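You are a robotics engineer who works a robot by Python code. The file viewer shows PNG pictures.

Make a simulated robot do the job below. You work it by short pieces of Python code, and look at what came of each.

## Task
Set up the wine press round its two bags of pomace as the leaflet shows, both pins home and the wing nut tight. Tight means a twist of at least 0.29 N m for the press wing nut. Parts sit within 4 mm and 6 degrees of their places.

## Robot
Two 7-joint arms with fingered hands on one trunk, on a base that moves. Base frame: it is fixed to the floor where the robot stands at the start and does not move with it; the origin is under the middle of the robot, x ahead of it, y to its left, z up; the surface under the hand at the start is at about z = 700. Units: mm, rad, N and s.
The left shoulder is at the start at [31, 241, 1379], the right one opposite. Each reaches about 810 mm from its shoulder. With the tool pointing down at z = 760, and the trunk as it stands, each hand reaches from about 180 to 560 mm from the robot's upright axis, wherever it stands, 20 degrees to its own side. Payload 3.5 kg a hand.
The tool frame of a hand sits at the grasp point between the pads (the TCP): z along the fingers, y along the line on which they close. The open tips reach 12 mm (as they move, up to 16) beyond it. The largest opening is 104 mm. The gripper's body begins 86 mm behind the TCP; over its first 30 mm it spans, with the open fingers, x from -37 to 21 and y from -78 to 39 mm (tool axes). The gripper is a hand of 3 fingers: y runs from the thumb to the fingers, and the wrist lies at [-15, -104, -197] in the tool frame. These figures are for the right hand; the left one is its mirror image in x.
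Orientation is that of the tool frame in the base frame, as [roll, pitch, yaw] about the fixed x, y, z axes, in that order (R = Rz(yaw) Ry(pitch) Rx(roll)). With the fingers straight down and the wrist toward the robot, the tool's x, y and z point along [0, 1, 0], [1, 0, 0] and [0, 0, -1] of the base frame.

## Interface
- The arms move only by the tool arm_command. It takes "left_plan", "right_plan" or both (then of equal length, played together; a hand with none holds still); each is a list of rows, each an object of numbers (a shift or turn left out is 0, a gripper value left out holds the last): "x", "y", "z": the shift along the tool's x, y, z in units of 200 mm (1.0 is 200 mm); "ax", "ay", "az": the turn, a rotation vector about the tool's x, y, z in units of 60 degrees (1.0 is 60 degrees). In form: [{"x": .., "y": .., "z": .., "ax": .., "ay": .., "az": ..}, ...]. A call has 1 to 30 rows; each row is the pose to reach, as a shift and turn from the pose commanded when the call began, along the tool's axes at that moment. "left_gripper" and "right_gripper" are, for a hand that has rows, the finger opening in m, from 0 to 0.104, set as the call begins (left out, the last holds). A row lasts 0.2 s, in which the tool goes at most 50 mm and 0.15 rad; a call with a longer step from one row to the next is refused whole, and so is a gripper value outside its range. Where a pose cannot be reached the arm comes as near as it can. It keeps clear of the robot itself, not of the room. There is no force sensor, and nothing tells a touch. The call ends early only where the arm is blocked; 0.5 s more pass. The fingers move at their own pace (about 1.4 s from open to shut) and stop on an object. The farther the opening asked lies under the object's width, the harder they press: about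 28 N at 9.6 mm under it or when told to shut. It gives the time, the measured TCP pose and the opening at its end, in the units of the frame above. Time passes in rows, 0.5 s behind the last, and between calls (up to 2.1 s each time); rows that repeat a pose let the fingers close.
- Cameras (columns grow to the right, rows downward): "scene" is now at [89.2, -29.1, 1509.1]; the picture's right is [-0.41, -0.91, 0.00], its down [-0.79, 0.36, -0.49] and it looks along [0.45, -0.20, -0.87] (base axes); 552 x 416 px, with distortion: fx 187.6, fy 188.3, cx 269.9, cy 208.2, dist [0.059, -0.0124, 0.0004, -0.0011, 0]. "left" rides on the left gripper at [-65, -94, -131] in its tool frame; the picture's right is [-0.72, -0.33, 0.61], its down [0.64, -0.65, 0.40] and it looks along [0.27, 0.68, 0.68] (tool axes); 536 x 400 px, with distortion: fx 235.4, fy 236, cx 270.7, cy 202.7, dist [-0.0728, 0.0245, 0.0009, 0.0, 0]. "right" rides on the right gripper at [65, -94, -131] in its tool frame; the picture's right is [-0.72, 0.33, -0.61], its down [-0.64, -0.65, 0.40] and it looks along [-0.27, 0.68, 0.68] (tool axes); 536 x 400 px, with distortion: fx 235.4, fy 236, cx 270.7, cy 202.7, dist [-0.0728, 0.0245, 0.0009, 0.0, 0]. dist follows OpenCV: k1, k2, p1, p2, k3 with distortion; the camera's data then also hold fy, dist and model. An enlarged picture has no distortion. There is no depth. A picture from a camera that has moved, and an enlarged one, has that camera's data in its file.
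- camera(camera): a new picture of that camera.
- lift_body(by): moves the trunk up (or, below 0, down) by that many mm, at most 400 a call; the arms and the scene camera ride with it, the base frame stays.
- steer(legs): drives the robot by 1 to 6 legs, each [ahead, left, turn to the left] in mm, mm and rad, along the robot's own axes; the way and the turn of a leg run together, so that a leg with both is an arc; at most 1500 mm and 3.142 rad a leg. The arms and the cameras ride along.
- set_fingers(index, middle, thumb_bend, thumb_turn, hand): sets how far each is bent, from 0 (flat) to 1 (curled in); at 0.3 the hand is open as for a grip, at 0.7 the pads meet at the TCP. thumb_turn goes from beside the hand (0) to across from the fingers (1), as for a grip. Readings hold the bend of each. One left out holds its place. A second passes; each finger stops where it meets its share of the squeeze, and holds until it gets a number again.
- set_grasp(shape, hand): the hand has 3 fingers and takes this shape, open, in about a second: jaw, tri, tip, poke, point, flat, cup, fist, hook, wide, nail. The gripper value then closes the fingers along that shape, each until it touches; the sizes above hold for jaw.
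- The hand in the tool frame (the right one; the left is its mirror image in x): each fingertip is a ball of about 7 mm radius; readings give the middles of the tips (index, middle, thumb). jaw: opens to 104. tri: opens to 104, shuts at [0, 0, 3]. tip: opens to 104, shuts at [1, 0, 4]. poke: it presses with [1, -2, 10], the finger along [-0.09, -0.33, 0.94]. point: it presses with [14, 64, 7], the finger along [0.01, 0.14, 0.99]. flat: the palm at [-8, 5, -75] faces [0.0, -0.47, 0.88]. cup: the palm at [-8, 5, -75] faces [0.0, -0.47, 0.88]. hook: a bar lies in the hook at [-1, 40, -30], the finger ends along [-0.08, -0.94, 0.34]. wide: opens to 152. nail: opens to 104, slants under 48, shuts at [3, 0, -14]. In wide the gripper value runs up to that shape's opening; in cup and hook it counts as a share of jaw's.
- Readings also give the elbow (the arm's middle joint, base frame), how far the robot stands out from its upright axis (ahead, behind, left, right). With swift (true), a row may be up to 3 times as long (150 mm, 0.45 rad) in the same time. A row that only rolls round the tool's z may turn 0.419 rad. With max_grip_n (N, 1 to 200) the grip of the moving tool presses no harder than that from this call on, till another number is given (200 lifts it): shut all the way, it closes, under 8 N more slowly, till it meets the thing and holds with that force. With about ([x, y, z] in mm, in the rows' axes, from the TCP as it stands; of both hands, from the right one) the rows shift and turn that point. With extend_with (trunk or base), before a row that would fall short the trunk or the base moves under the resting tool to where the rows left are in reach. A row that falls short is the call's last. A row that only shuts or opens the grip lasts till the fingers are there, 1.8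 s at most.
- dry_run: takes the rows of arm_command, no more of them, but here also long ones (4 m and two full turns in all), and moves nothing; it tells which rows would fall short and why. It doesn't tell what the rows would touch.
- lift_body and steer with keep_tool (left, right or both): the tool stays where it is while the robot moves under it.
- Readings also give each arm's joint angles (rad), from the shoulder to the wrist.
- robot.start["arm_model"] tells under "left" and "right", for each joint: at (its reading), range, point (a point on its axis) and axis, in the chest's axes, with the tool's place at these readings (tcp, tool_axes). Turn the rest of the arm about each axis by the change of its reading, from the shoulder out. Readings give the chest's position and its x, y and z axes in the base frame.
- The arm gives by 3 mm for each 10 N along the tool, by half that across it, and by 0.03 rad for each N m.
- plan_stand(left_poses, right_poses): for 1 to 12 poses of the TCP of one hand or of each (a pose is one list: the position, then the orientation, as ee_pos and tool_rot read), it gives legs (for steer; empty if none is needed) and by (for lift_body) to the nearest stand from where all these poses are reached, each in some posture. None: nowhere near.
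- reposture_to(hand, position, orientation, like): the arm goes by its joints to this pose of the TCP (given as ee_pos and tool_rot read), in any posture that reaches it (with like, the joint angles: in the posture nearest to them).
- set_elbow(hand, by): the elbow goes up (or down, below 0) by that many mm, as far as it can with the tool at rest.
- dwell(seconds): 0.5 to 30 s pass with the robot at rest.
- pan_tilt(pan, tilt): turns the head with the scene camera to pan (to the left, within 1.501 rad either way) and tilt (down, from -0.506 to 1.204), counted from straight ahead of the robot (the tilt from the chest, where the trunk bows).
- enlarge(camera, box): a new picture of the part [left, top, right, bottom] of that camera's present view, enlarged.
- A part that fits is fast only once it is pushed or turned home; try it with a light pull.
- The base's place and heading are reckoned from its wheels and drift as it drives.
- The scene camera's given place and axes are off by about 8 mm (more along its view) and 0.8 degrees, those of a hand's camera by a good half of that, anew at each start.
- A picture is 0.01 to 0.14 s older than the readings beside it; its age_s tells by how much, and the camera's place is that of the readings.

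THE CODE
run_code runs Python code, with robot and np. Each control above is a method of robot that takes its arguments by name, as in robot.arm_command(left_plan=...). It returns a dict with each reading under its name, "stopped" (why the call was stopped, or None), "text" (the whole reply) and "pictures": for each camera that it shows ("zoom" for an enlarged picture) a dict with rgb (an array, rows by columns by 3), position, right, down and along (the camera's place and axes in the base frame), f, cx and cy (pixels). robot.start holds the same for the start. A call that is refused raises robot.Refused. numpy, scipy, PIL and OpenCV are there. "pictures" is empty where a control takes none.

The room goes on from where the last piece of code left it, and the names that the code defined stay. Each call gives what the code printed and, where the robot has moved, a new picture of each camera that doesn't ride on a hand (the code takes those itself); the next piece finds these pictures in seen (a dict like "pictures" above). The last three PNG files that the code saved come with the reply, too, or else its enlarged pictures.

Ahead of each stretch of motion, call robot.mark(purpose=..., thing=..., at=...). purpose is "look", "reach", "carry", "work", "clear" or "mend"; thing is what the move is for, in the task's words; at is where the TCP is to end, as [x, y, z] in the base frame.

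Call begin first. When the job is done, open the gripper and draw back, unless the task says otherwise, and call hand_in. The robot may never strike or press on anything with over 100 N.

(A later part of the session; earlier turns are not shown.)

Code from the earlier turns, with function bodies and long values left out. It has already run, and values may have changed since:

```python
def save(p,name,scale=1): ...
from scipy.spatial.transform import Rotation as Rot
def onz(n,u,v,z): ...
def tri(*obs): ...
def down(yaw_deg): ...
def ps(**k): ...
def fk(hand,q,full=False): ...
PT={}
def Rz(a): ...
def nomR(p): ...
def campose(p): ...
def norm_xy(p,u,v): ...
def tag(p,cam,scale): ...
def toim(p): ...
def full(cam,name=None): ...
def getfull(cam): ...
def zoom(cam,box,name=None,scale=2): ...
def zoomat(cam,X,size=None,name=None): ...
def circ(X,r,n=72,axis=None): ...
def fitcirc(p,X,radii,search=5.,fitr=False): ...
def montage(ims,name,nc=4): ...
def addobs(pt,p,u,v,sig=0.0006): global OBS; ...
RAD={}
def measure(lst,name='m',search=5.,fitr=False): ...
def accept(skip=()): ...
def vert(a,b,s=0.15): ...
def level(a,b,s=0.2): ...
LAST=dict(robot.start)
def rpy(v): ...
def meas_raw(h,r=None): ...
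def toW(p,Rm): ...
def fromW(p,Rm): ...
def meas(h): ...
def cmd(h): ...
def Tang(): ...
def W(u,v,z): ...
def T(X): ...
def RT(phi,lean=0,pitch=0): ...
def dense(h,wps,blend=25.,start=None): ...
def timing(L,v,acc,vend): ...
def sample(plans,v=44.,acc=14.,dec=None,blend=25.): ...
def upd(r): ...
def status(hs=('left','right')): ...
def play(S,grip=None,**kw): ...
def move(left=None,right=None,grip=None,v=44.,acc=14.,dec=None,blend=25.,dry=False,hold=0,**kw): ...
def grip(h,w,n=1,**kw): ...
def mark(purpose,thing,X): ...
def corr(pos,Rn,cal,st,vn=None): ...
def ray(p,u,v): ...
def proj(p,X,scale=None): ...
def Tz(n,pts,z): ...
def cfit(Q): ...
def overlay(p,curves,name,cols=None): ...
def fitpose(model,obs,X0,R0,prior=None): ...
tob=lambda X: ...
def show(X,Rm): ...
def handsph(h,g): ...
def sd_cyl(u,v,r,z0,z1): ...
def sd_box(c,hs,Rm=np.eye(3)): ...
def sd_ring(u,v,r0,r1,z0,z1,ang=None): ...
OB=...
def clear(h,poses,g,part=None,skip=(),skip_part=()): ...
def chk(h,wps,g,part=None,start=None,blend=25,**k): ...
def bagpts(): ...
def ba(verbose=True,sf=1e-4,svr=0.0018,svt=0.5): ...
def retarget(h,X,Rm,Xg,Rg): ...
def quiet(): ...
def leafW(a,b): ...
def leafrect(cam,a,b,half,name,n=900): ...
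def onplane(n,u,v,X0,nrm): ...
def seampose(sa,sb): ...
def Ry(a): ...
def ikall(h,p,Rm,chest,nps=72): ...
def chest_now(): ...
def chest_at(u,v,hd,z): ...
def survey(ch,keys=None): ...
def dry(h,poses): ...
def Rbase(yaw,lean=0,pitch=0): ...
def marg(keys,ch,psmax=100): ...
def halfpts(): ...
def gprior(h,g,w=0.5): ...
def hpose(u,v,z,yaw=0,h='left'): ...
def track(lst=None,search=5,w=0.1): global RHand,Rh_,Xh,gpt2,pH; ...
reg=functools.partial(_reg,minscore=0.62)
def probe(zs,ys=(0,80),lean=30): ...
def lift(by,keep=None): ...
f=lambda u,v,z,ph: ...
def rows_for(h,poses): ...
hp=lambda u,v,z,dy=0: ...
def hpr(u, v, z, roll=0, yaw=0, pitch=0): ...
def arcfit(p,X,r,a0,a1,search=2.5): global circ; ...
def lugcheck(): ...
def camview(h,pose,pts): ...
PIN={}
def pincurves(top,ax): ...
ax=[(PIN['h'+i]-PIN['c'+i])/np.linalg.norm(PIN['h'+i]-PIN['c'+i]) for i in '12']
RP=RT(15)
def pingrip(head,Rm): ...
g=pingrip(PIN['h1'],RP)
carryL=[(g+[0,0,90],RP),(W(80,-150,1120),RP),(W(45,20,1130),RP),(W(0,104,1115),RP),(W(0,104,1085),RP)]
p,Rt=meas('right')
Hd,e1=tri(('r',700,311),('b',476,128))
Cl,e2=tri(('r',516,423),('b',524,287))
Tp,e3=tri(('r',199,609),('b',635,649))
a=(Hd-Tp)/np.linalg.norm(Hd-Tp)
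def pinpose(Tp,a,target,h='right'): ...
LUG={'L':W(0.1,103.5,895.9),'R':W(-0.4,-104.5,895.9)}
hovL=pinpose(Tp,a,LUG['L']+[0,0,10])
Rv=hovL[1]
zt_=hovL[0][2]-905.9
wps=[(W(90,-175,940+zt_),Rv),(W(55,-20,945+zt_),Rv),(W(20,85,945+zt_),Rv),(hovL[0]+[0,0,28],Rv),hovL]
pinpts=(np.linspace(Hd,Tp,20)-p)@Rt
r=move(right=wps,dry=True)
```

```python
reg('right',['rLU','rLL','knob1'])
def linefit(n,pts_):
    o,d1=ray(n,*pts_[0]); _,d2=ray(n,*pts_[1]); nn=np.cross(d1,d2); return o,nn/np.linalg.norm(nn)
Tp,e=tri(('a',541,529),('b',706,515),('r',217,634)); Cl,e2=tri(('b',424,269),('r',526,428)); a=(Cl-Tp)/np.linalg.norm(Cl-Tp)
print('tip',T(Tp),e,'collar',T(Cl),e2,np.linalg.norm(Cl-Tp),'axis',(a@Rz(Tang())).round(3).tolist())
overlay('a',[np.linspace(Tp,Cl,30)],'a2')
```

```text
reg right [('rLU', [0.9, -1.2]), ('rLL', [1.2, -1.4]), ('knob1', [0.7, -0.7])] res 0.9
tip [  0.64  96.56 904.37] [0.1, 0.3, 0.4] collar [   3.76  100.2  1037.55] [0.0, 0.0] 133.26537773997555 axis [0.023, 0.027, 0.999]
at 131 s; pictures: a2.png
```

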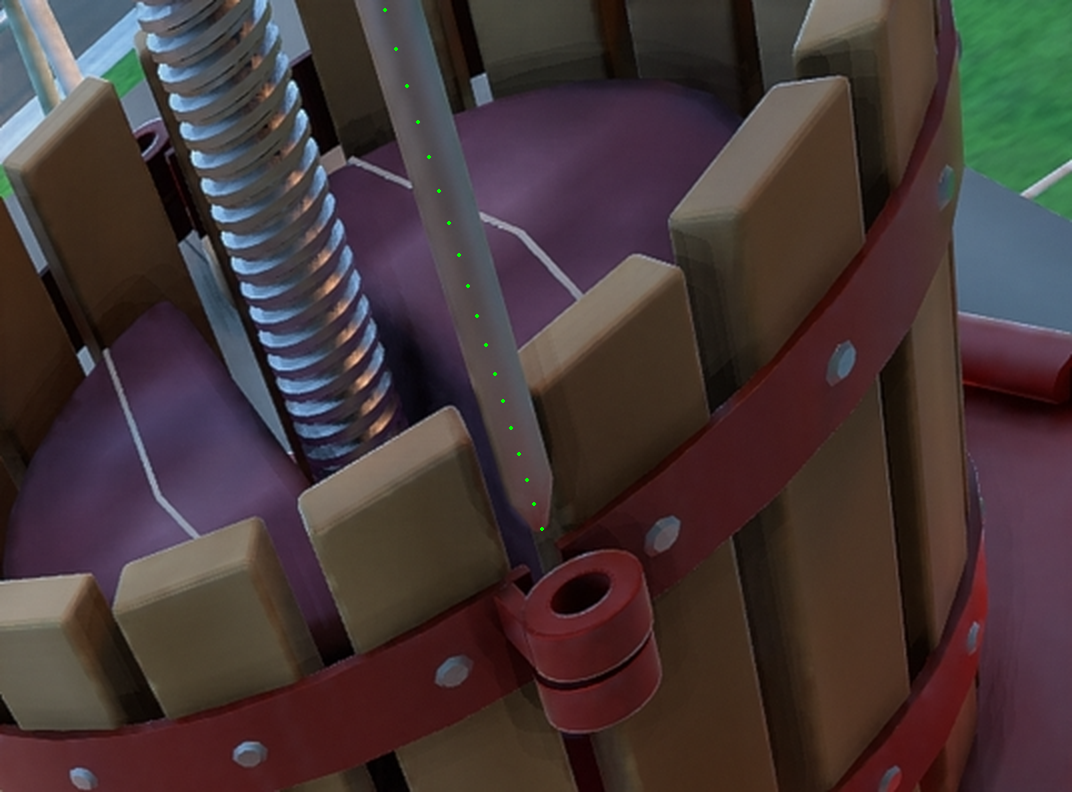

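```python
pP,RPm=meas('right')
g=pinpose(Tp,a,LUG['L']+[0,0,3.5]); move(right=[(g[0]+[0,0,3],g[1]),g],v=4,acc=2,dec=1.5,blend=2); print(LAST['right_fingertips'])
reg('left',['rLL','nut','knob1']); reg('scene',['nut','plate','rLL']); reg('right',['rLL','knob1'])
zoomat('left',W(0,104,920),90,'a'); zoomat('scene',W(0,104,970),150,'b'); zoom('right',[150,220,270,320],'r')
```

```text
EXTRA {"right joints allow a turn about the tool's z of": [0.698, -3.142]}
t 131.9 rows 5
right T [  -5.4  102.4 1076.2] err [0.2 0.3 1.4] [-0.26 -0.08 -0.16] grip 6.6 q [ 0.83  0.08 -1.2   2.04  0.29 -1.59  0.84] elbow T [-223. -186. 1133.]
[[7.9, 16.1, 4.6], [-10.9, 4.3, 2.1], [2.5, -7.0, 1.2]]
reg left [('rLL', [-1.9, 1.1]), ('nut', [-1.9, 0.3]), ('knob1', [-1.4, -0.2])] res 1.6
reg scene [('nut', [-0.3, 0.4]), ('plate', [-0.2, 0.6]), ('rLL', [-0.3, -0.0])] res 0.6
reg right [('rLL', [-0.4, -1.4]), ('knob1', [-0.7, -0.7])] res 1.1
at 132 s; pictures: scene, a.png, b.png, r.png
```

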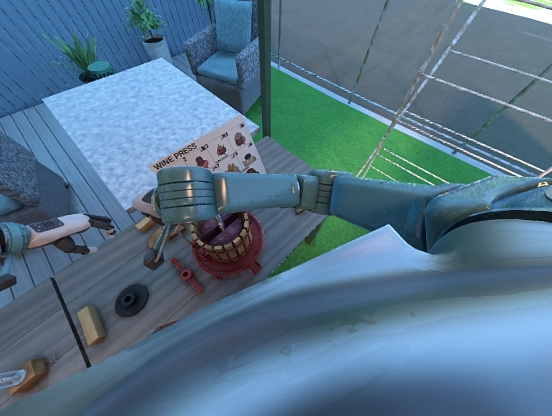

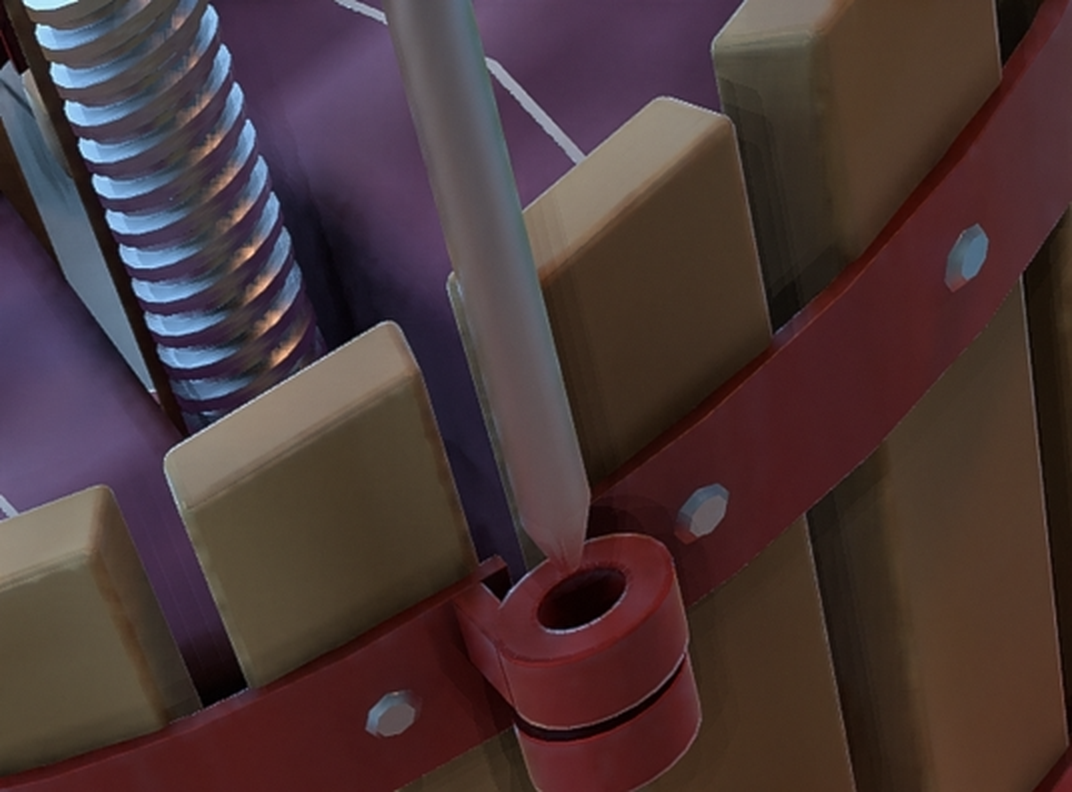

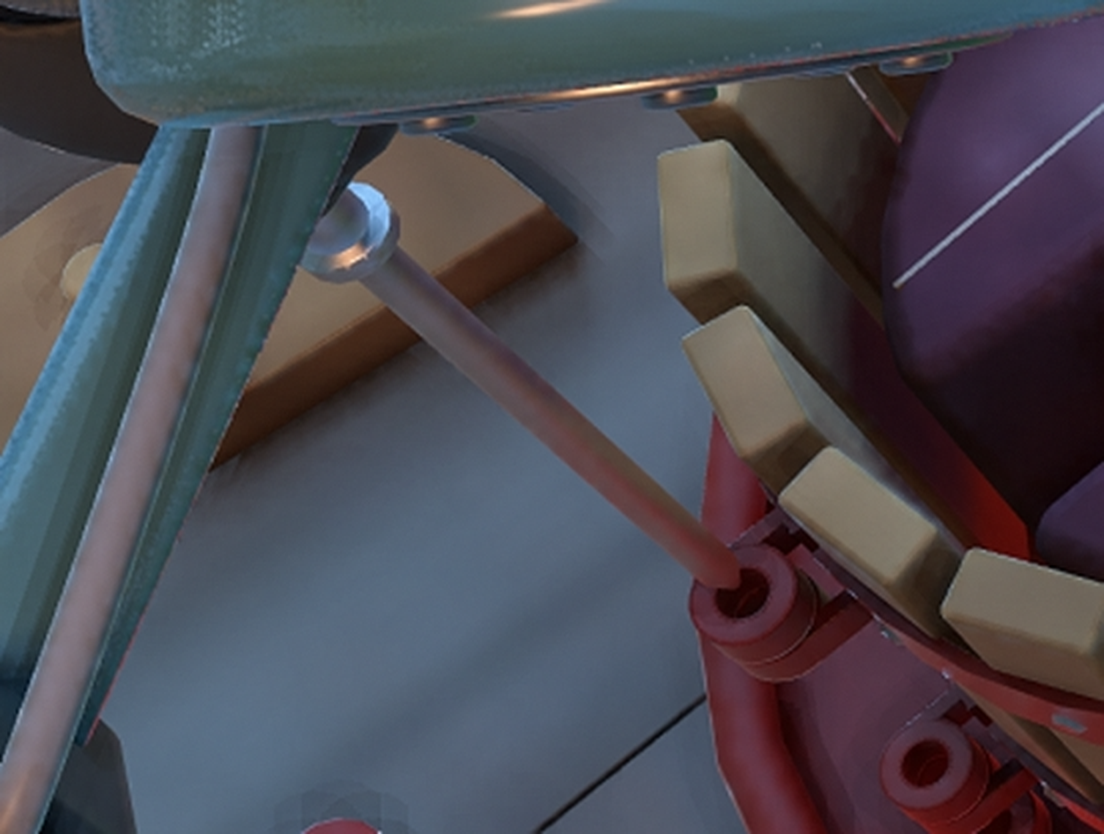

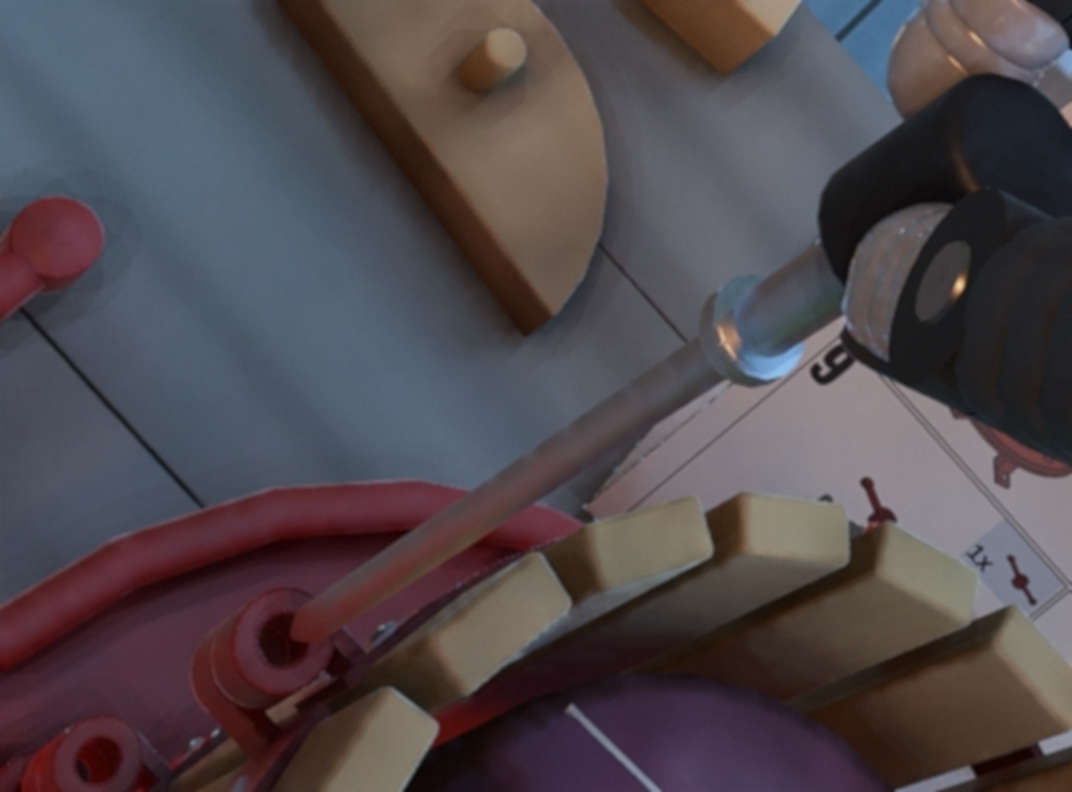

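```python
import inspect
print(status())
```

```text
left T [149.3 263.5 964.9] err [-0.7 -1.5 -0.1] [-0.22  0.24 -0.32] grip 31.3 q [ 0.74  1.12 -1.    1.64  1.61 -0.82 -0.69] elbow T [ -65.  547. 1232.]
right T [  -5.4  102.4 1076.2] err [0.2 0.3 1.4] [-0.26 -0.08 -0.16] grip 6.6 q [ 0.83  0.08 -1.2   2.04  0.29 -1.59  0.84] elbow T [-223. -186. 1133.]
None
at 132 s; pictures: none, as the robot has not moved
```

```python
print(list(OB.keys())); print(PIN); print(LUG); print({k:T(v).round(1) for k,v in PT.items()}); print(RAD)
```

```text
['spindle', 'pin2', 'holder', 'rim', 'table', 'sockR', 'sockL', 'leaflet', 'bagR', 'board2', 'bagF', 'rear', 'body', 'stuff', 'front']
{'h1': array([ 433.89, -470.32,  888.36]), 'c1': array([ 432.68, -470.86,  840.75]), 'o1': array([ 428.8 , -472.44,  761.14]), 'h2': array([ 408.81, -514.19,  888.3 ]), 'c2': array([ 409.79, -515.9 ,  840.62]), 'o2': array([ 412.42, -520.56,  758.12])}
{'L': array([ 446.68, -161.66,  895.9 ]), 'R': array([ 374.99, -356.92,  895.9 ])}
{'top': array([  0. ,   0. , 994.2]), 'sockR': array([   0. , -103.9,  770.9]), 'sockL': array([  0. , 104.1, 770.8]), 'nut': array([ 17.5, 194. , 732.8]), 'knob1': array([228.7, 167.4, 739.9]), 'h1RU': array([251.4, 291.7, 825.2]), 'h1RL': array([251.4, 291.7, 735.3]), 'h2LU': array([-153.2,  470.6,  835.8]), 'h2LL': array([-153.2,  470.5,  745.8]), 'h2RL': array([-150.8,  262.6,  735.3]), 'h1LU': array([251.4, 499.7, 835.7]), 'h1LL': array([251.4, 499.7, 745.8]), 'h2RU': array([-150.9,  262.6,  825.2]), 'plate': array([ 87.6, 375.4, 729.1]), 'ballfar': array([ 95.1, 199. , 725.8]), 'ballnear': array([-60.7, 188.9, 725.8]), 'boardL': array([207.5, 243.5, 719.7]), 'boardR': array([190.8,  95.9, 719.6]), 'pinhole': array([  88.3, -194.7,  764.8]), 'bolt': array([  91.4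, -162.9,  702. ]), 'spout': array([-171.5,  -18.6,  767. ]), 'b1a': array([  43.9, -237.6,  824.9]), 'b1m': array([ -16.3, -242.6,  826.1]), 'b1b': array([ -75.9, -236.7,  824.9]), 'b2b': array([  38.7, -491.7,  824.9]), 'pin1col': array([  86.1, -191.7,  847.4]), 'pin2col': array([  81.5, -240.3,  847.4]), 'b2a': array([  38.7, -372.5,  824.7]), 'b2m': array([  32.7, -430.9,  825.5]), 'b1a_old': array([  44. , -237.4,  824.4]), 'b1m_old': array([ -16.2, -242.5,  825.6]), 'b1b_old': array([ -75.7, -236.7,  824.4]), 'rRU': array([   0.3, -104.4,  884.9]), 'rRL': array([   0.1, -104.2,  795.2]), 'rLU': array([  0.1, 103.5, 895.9]), 'rLL': array([ -0. , 103.6, 806. ])}
{'top': [5.95], 'sockR': [4.67, 8.95], 'sockL': [4.67, 8.95], 'nut': [9.45, 19.8], 'knob1': [6.7], 'h1RU': [3.8, 7.9], 'h1RL': [3.8, 7.9], 'h1LU': [3.8, 7.9], 'h1LL': [3.8, 7.9], 'h2LU': [3.8, 7.9], 'h2LL': [3.8, 7.9], 'h2RL': [3.8, 7.9], 'h2RU': [3.8, 7.9], 'plate': [10.1, 20.5], 'rRU': [3.8, 7.9], 'rRL': [3.8, 7.9], 'rLU': [3.8, 7.9], 'rLL': [3.8, 7.9]}
at 132 s; pictures: none, as the robot has not moved
```

```python
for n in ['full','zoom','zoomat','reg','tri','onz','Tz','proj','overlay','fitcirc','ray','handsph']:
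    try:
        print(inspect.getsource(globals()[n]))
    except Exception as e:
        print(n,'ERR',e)
zoomat('left',LUG['L']+[0,0,5],70,'a'); zoomat('scene',W(0,103,930),260,'b'); full('scene','s')
```

```text
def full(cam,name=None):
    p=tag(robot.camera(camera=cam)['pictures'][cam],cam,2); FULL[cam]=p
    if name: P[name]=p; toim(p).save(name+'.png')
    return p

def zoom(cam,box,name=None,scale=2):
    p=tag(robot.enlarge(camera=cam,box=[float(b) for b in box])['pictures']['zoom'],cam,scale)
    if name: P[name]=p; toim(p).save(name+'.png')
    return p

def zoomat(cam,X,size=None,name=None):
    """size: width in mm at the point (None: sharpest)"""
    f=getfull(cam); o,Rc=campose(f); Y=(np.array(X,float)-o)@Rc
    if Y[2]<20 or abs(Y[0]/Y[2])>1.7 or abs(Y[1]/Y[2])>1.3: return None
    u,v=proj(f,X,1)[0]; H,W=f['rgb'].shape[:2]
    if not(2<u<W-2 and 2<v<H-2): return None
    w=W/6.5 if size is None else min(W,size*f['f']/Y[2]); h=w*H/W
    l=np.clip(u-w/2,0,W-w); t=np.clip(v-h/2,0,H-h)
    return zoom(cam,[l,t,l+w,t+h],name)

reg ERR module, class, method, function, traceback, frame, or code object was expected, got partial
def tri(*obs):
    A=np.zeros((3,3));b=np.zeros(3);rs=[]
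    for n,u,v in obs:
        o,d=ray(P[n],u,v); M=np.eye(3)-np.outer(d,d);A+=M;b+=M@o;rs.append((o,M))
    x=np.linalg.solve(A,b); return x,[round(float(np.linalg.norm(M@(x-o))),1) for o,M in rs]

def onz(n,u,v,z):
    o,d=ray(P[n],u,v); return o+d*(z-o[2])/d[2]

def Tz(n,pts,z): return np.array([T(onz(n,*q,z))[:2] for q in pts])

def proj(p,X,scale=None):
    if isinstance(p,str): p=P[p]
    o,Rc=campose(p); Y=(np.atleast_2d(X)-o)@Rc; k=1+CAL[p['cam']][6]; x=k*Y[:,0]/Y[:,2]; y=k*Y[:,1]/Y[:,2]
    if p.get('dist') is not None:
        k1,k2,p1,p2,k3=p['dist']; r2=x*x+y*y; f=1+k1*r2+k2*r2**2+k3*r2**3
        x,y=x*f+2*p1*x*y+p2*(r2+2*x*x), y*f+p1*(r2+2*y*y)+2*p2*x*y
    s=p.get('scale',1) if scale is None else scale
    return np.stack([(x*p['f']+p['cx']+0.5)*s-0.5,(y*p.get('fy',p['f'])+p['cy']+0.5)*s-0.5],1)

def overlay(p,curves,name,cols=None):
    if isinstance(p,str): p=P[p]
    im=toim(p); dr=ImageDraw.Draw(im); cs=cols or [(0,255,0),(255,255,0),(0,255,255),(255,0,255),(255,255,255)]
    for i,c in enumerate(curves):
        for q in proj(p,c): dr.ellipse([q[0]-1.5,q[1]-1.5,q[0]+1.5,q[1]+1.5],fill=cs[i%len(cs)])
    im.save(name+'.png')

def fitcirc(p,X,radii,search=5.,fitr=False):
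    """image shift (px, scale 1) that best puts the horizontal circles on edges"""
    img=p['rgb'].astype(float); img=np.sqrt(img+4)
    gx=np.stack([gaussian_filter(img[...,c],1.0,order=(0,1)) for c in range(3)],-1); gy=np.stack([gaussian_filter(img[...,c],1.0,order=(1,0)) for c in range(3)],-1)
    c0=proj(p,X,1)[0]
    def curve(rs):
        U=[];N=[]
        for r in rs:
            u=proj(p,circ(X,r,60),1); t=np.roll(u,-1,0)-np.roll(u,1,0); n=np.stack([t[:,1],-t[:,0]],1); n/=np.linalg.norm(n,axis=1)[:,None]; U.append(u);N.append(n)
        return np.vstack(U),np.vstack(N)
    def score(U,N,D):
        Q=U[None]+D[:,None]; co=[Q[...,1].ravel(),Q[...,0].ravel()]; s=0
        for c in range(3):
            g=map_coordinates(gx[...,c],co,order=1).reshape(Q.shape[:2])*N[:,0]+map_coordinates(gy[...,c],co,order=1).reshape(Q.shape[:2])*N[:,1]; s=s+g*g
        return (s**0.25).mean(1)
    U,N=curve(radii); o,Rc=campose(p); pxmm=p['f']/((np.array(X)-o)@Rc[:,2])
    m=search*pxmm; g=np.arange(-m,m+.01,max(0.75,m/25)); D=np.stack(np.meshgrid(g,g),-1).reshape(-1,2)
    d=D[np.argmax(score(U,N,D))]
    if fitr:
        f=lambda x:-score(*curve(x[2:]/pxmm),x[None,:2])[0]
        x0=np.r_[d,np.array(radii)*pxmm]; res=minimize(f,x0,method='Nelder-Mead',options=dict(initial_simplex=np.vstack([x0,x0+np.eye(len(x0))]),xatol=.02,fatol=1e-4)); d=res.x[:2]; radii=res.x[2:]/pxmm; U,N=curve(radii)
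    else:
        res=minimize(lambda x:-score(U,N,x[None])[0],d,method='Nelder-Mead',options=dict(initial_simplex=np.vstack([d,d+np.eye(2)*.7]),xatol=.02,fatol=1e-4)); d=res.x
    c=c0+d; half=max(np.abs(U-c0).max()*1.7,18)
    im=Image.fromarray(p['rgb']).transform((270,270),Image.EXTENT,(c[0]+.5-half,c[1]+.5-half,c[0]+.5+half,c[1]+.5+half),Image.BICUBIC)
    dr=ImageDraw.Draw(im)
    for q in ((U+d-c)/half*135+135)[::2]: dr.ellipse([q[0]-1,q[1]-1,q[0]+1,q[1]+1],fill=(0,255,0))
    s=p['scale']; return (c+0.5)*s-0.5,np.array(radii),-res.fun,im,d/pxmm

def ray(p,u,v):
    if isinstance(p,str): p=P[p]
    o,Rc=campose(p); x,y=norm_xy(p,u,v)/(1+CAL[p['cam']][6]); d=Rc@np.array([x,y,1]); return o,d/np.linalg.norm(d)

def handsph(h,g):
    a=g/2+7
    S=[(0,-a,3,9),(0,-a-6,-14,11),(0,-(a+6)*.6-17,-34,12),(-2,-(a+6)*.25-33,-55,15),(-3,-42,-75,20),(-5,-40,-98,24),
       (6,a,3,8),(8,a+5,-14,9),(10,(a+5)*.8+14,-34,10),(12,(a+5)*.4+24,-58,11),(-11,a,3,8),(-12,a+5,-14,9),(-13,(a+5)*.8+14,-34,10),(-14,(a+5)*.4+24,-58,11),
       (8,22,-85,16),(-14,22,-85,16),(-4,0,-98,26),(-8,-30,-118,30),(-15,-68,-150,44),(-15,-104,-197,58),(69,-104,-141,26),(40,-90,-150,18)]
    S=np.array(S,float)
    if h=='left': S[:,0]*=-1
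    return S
at 132 s; pictures: a.png, b.png, s.png
```

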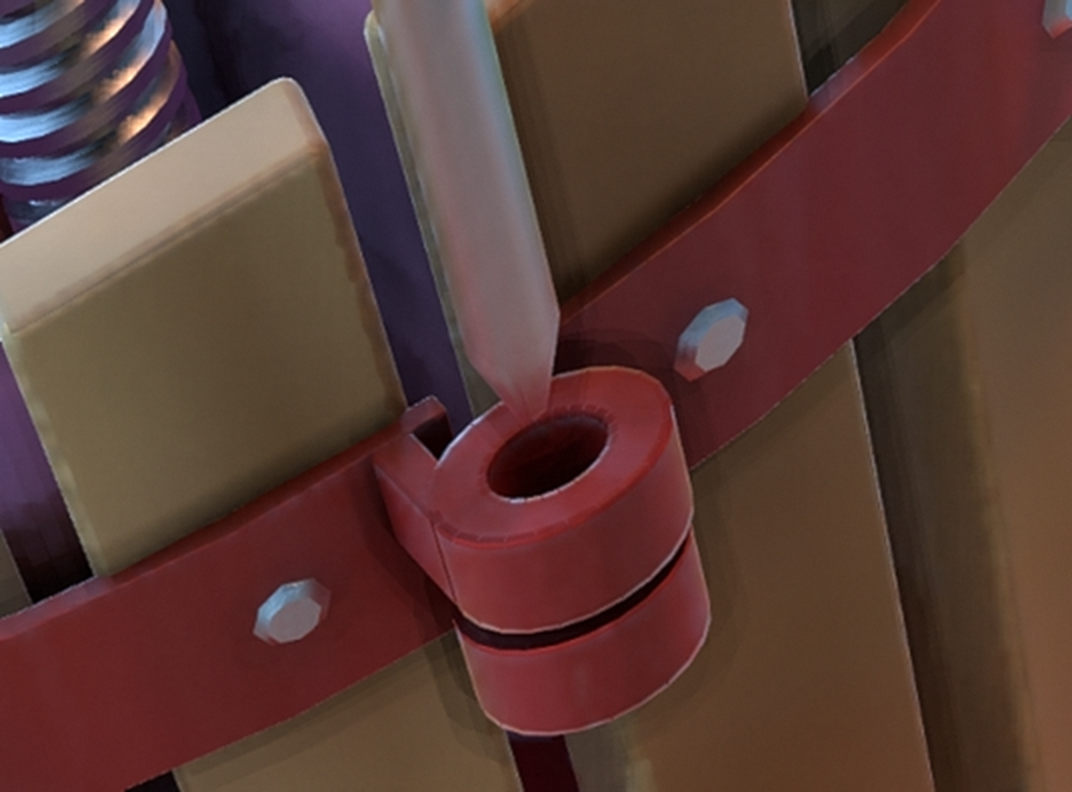

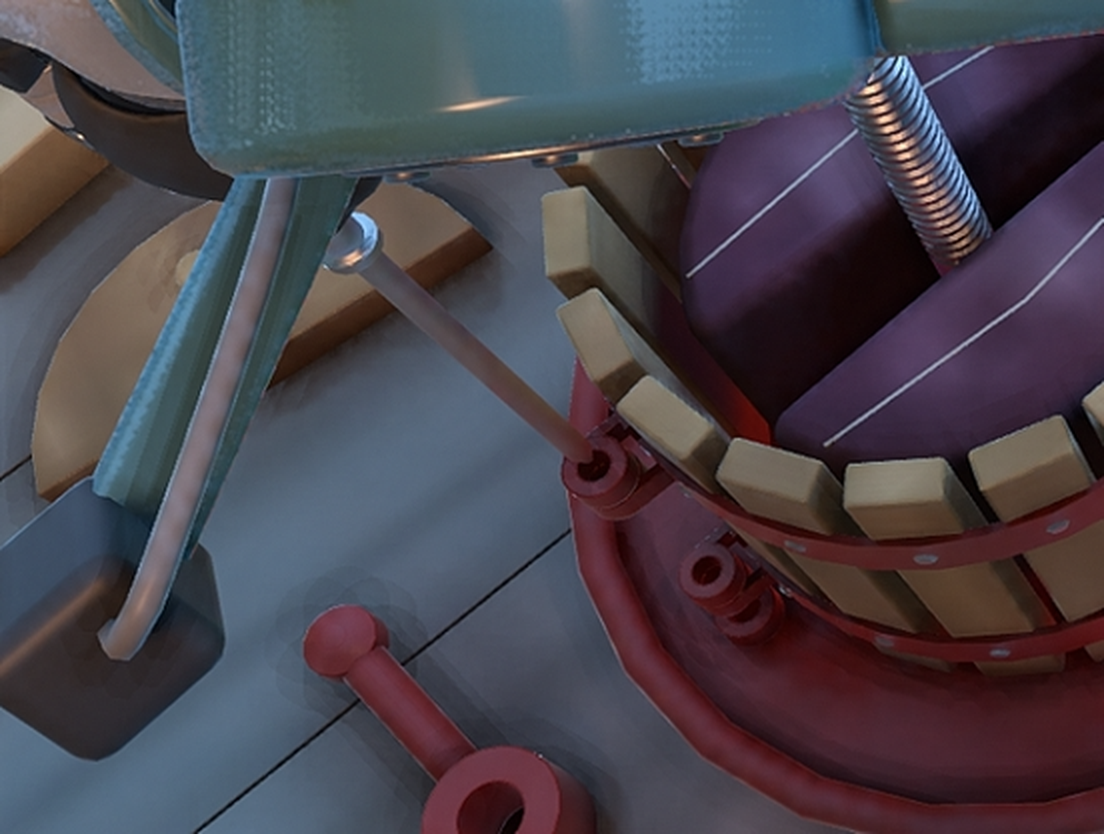

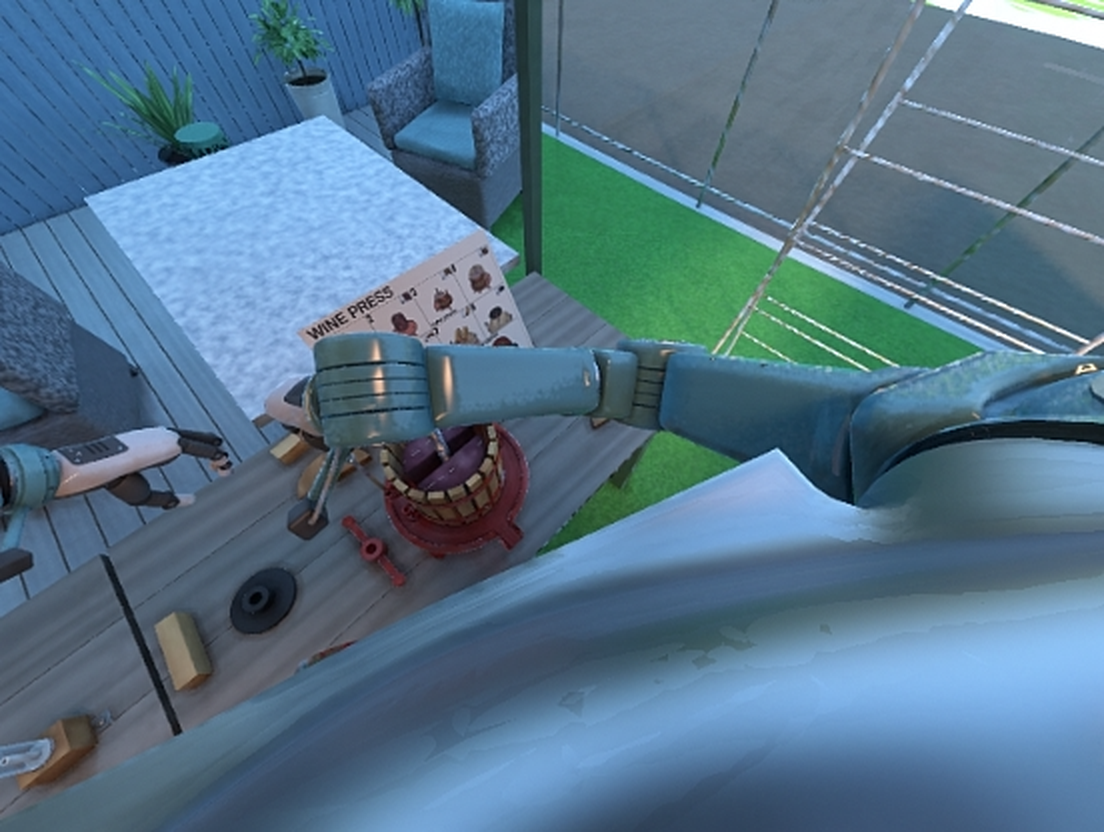

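```python
pc,Rc=cmd('right')
chk('right',[(pc+[0,0,-137],Rc)],7)
mark('carry','left pin',pc+[0,0,-137])
move(right=[(pc+[0,0,-88],Rc)],v=16,acc=4)
zoomat('left',W(0,103.5,795),110,'a'); zoomat('scene',W(0,103,860),160,'b'); zoomat('right',W(0,103,900),260,'r')
```

```text
clear (mm, step of 36, sphere): {('hand', 'front'): (5.5, 35, 0), ('hand', 'rear'): (6.1, 35, 10)}
EXTRA {"right joints allow a turn about the tool's z of": [0.873, -2.793]}
t 134.1 rows 9
right T [ -5.8 102.4 988. ] err [-0.1  0.3  1.2] [ 0.28 -0.12 -0.17] grip 6.4 q [ 0.71  0.15 -1.31  1.91  0.15 -1.33  0.87] elbow T [-254. -190. 1104.]
at 134 s; pictures: scene, a.png, b.png, r.png
```

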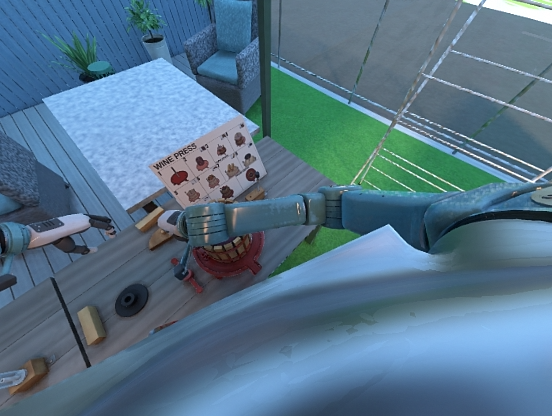

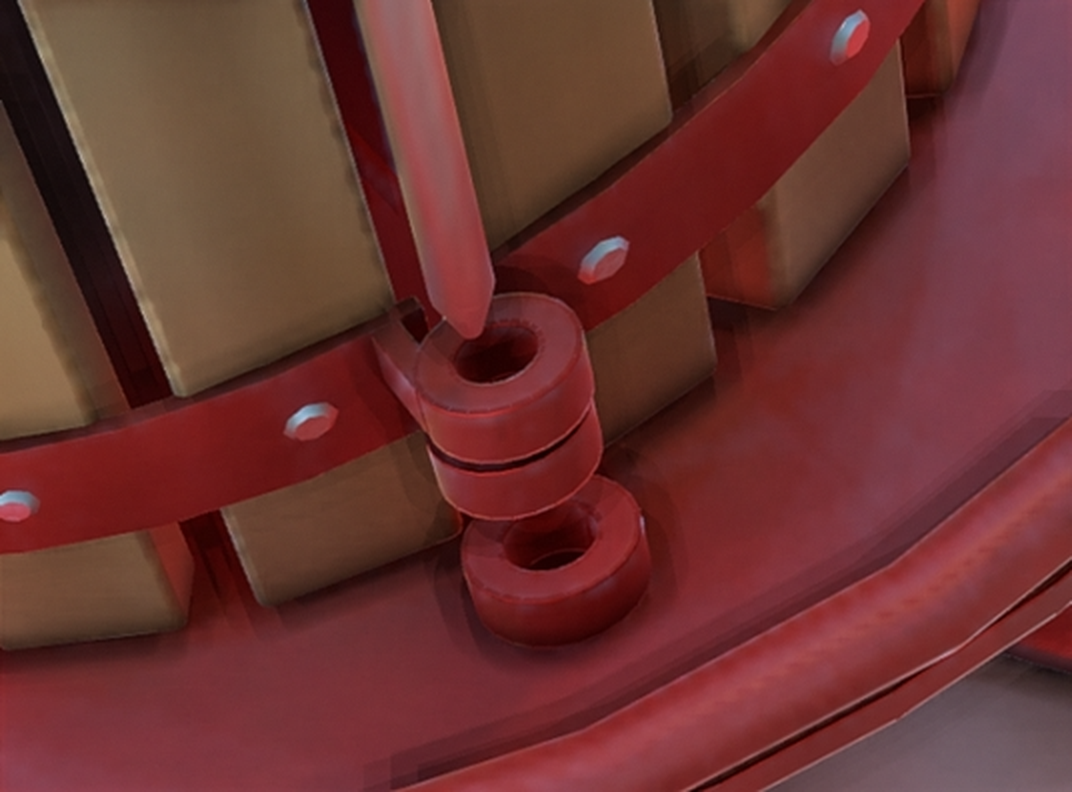

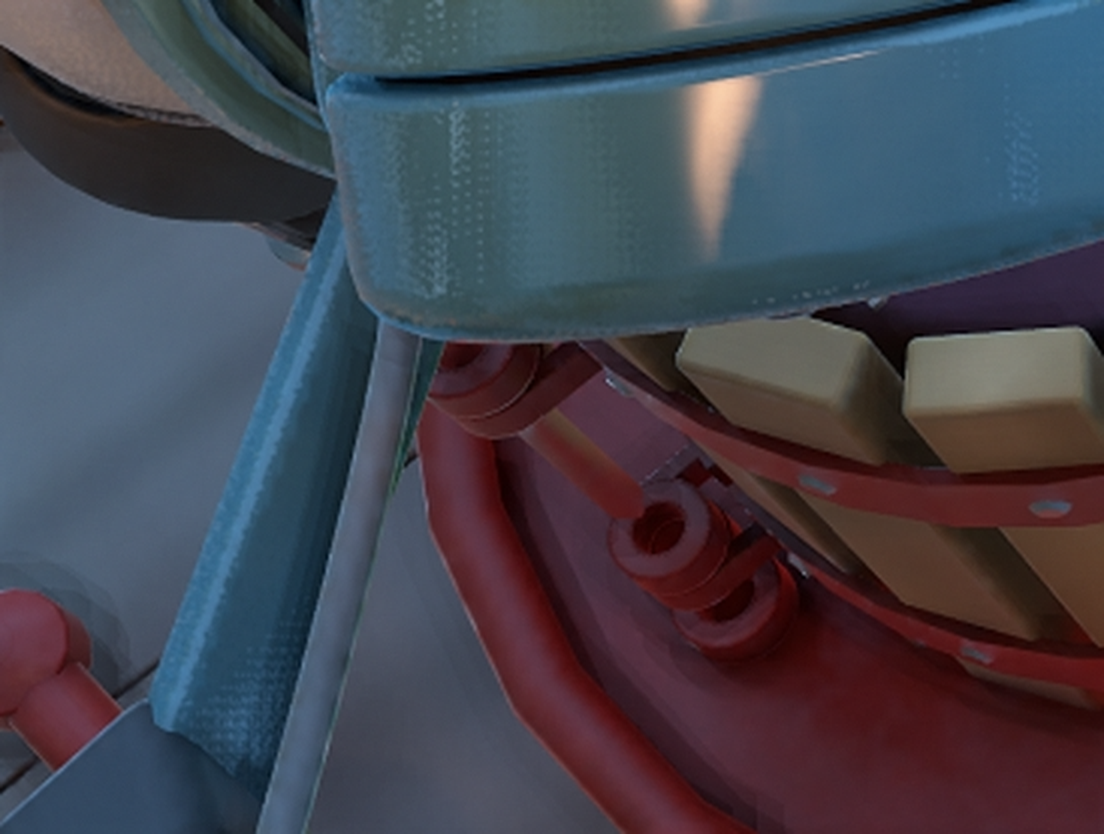

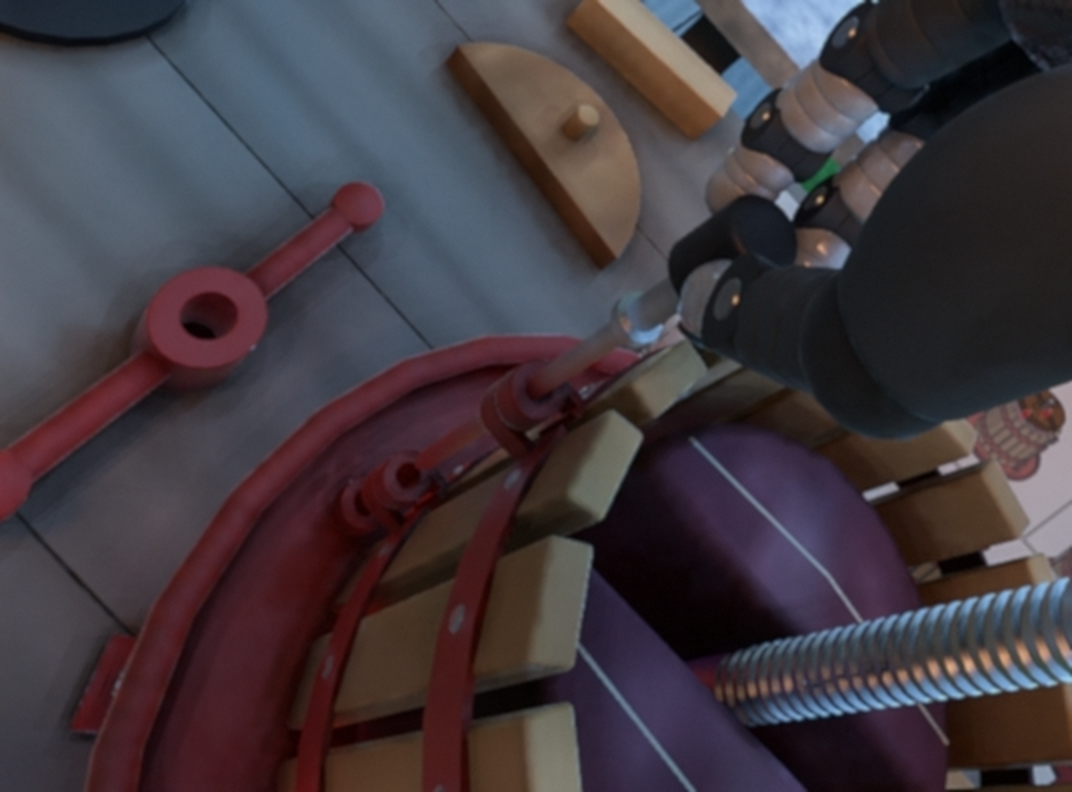

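```python
X,e=tri(('a',472,338),('b',643,514),('r',413,467)); H,e2=tri(('a',496,351),('b',658,528),('r',405,475)); print(T(X).round(1),e,T(H).round(1),e2)
pc,Rc=cmd('right')
mark('work','left pin',pc+[0,0,-48])
move(right=[(pc+[0,0,-48],Rc)],v=9,acc=3)
zoomat('left',W(0,103.5,785),90,'a'); zoomat('left',W(0,103,915),130,'b'); zoomat('right',W(0,103,880),200,'r')
```

```text
[  2.4 103.8 808.7] [1.3, 0.4, 1.0] [  0.7 103.6 804.7] [1.1, 0.4, 0.9]
EXTRA {"right joints allow a turn about the tool's z of": [0.698, -2.618]}
t 136.0 rows 8
right T [ -5.1 102.4 939.7] err [0.5 0.3 0.9] [ 0.27  0.12 -0.16] grip 7.2 q [ 0.64  0.16 -1.34  1.8   0.08 -1.2   0.88] elbow T [-275. -189. 1093.]
at 136 s; pictures: scene, a.png, b.png, r.png
```

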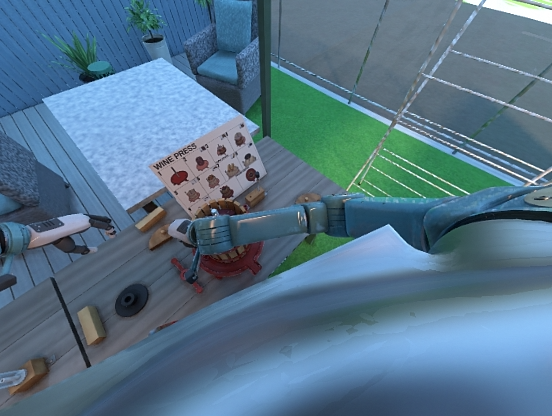

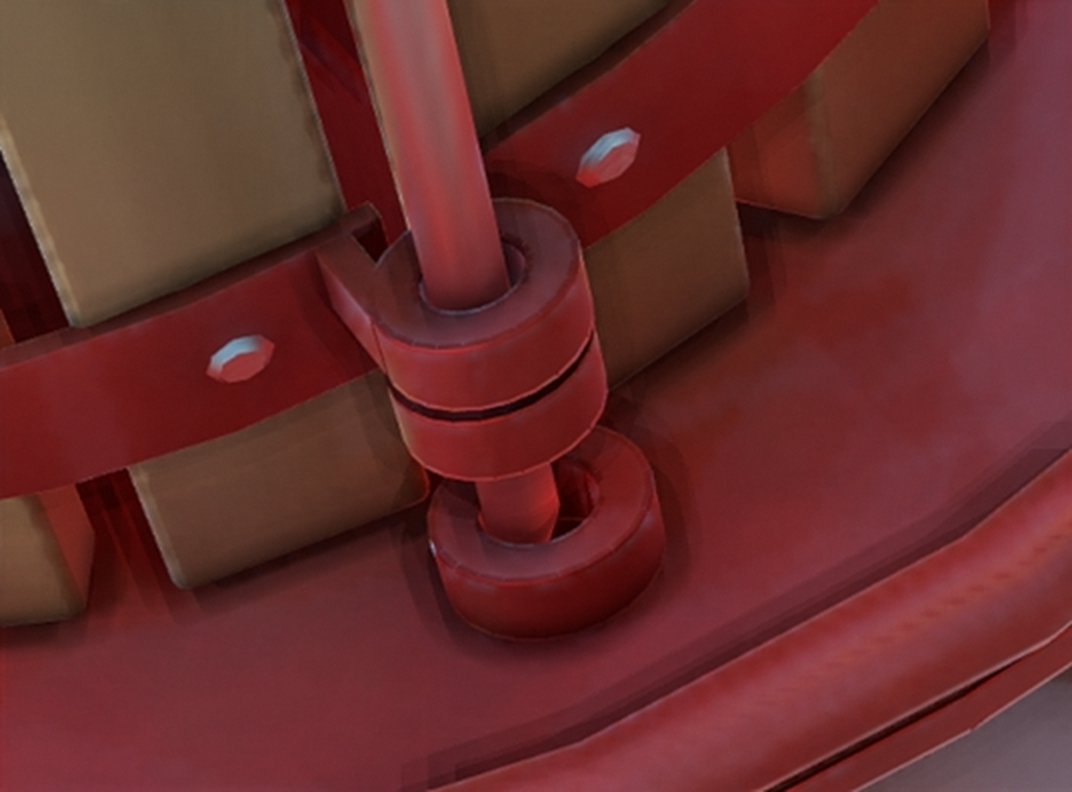

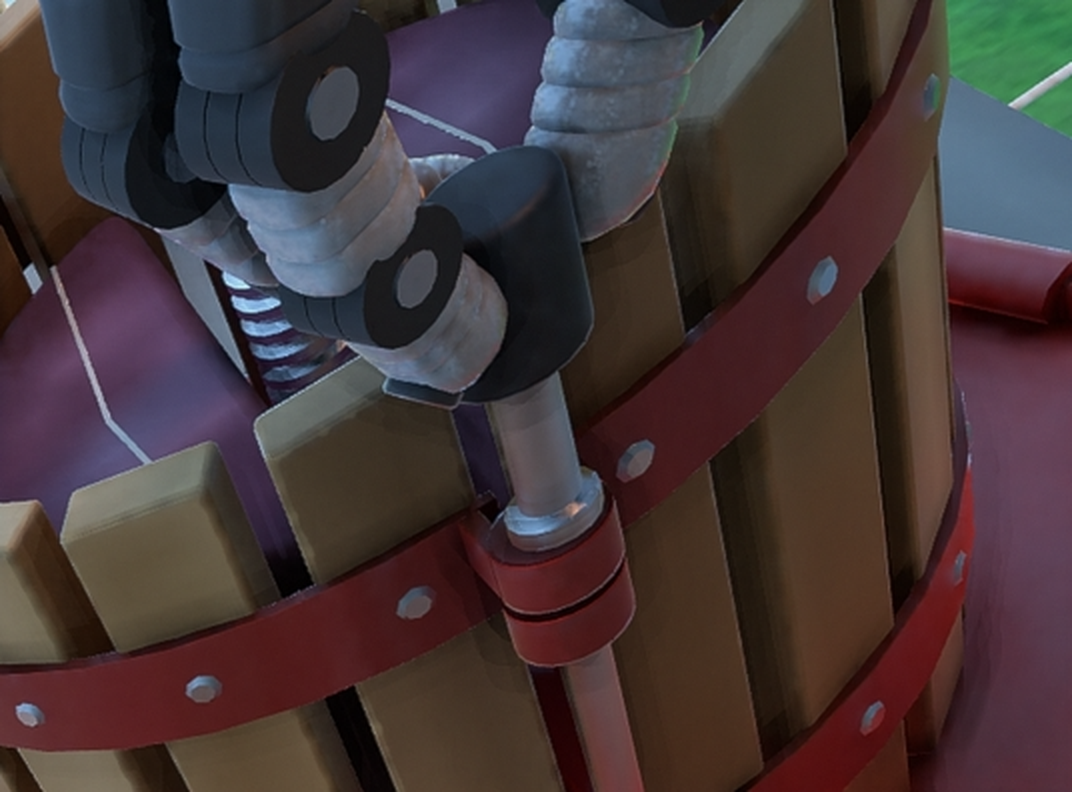

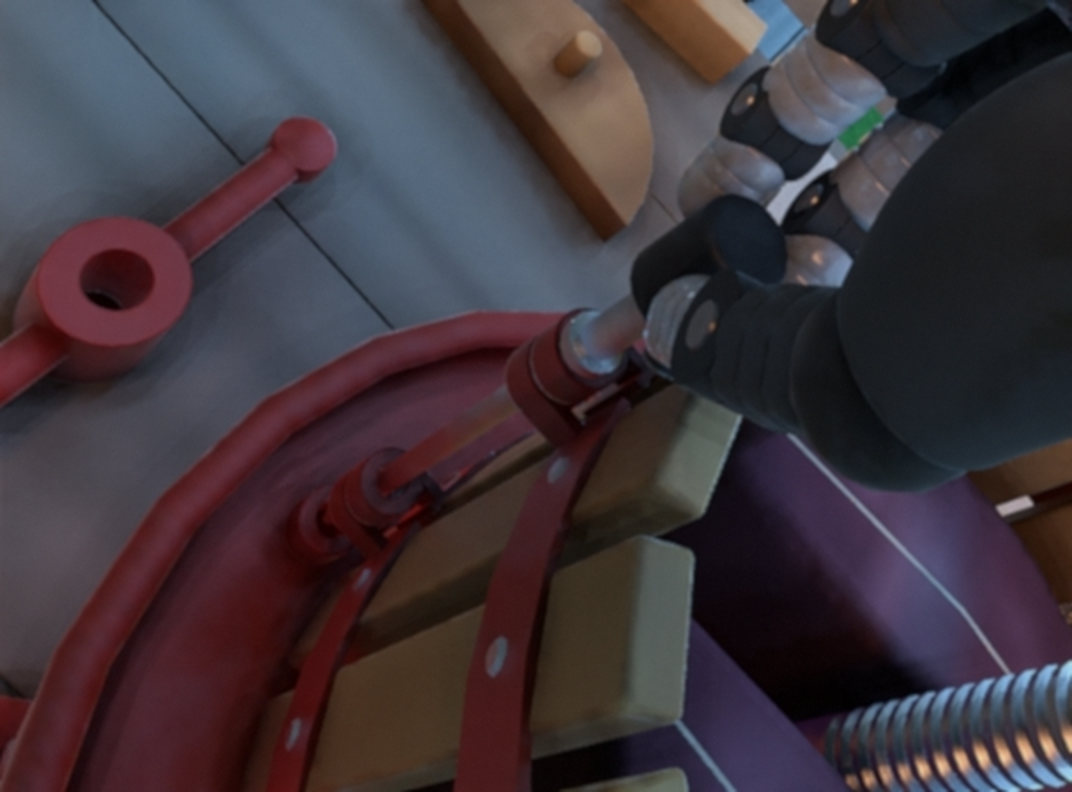

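```python
zoomat('left',W(0,103.5,897),45,'a'); zoomat('right',W(0,103.5,897),60,'r'); zoomat('scene',W(85,-240,830),240,'b')
```

```text
at 136 s; pictures: a.png, r.png, b.png
```

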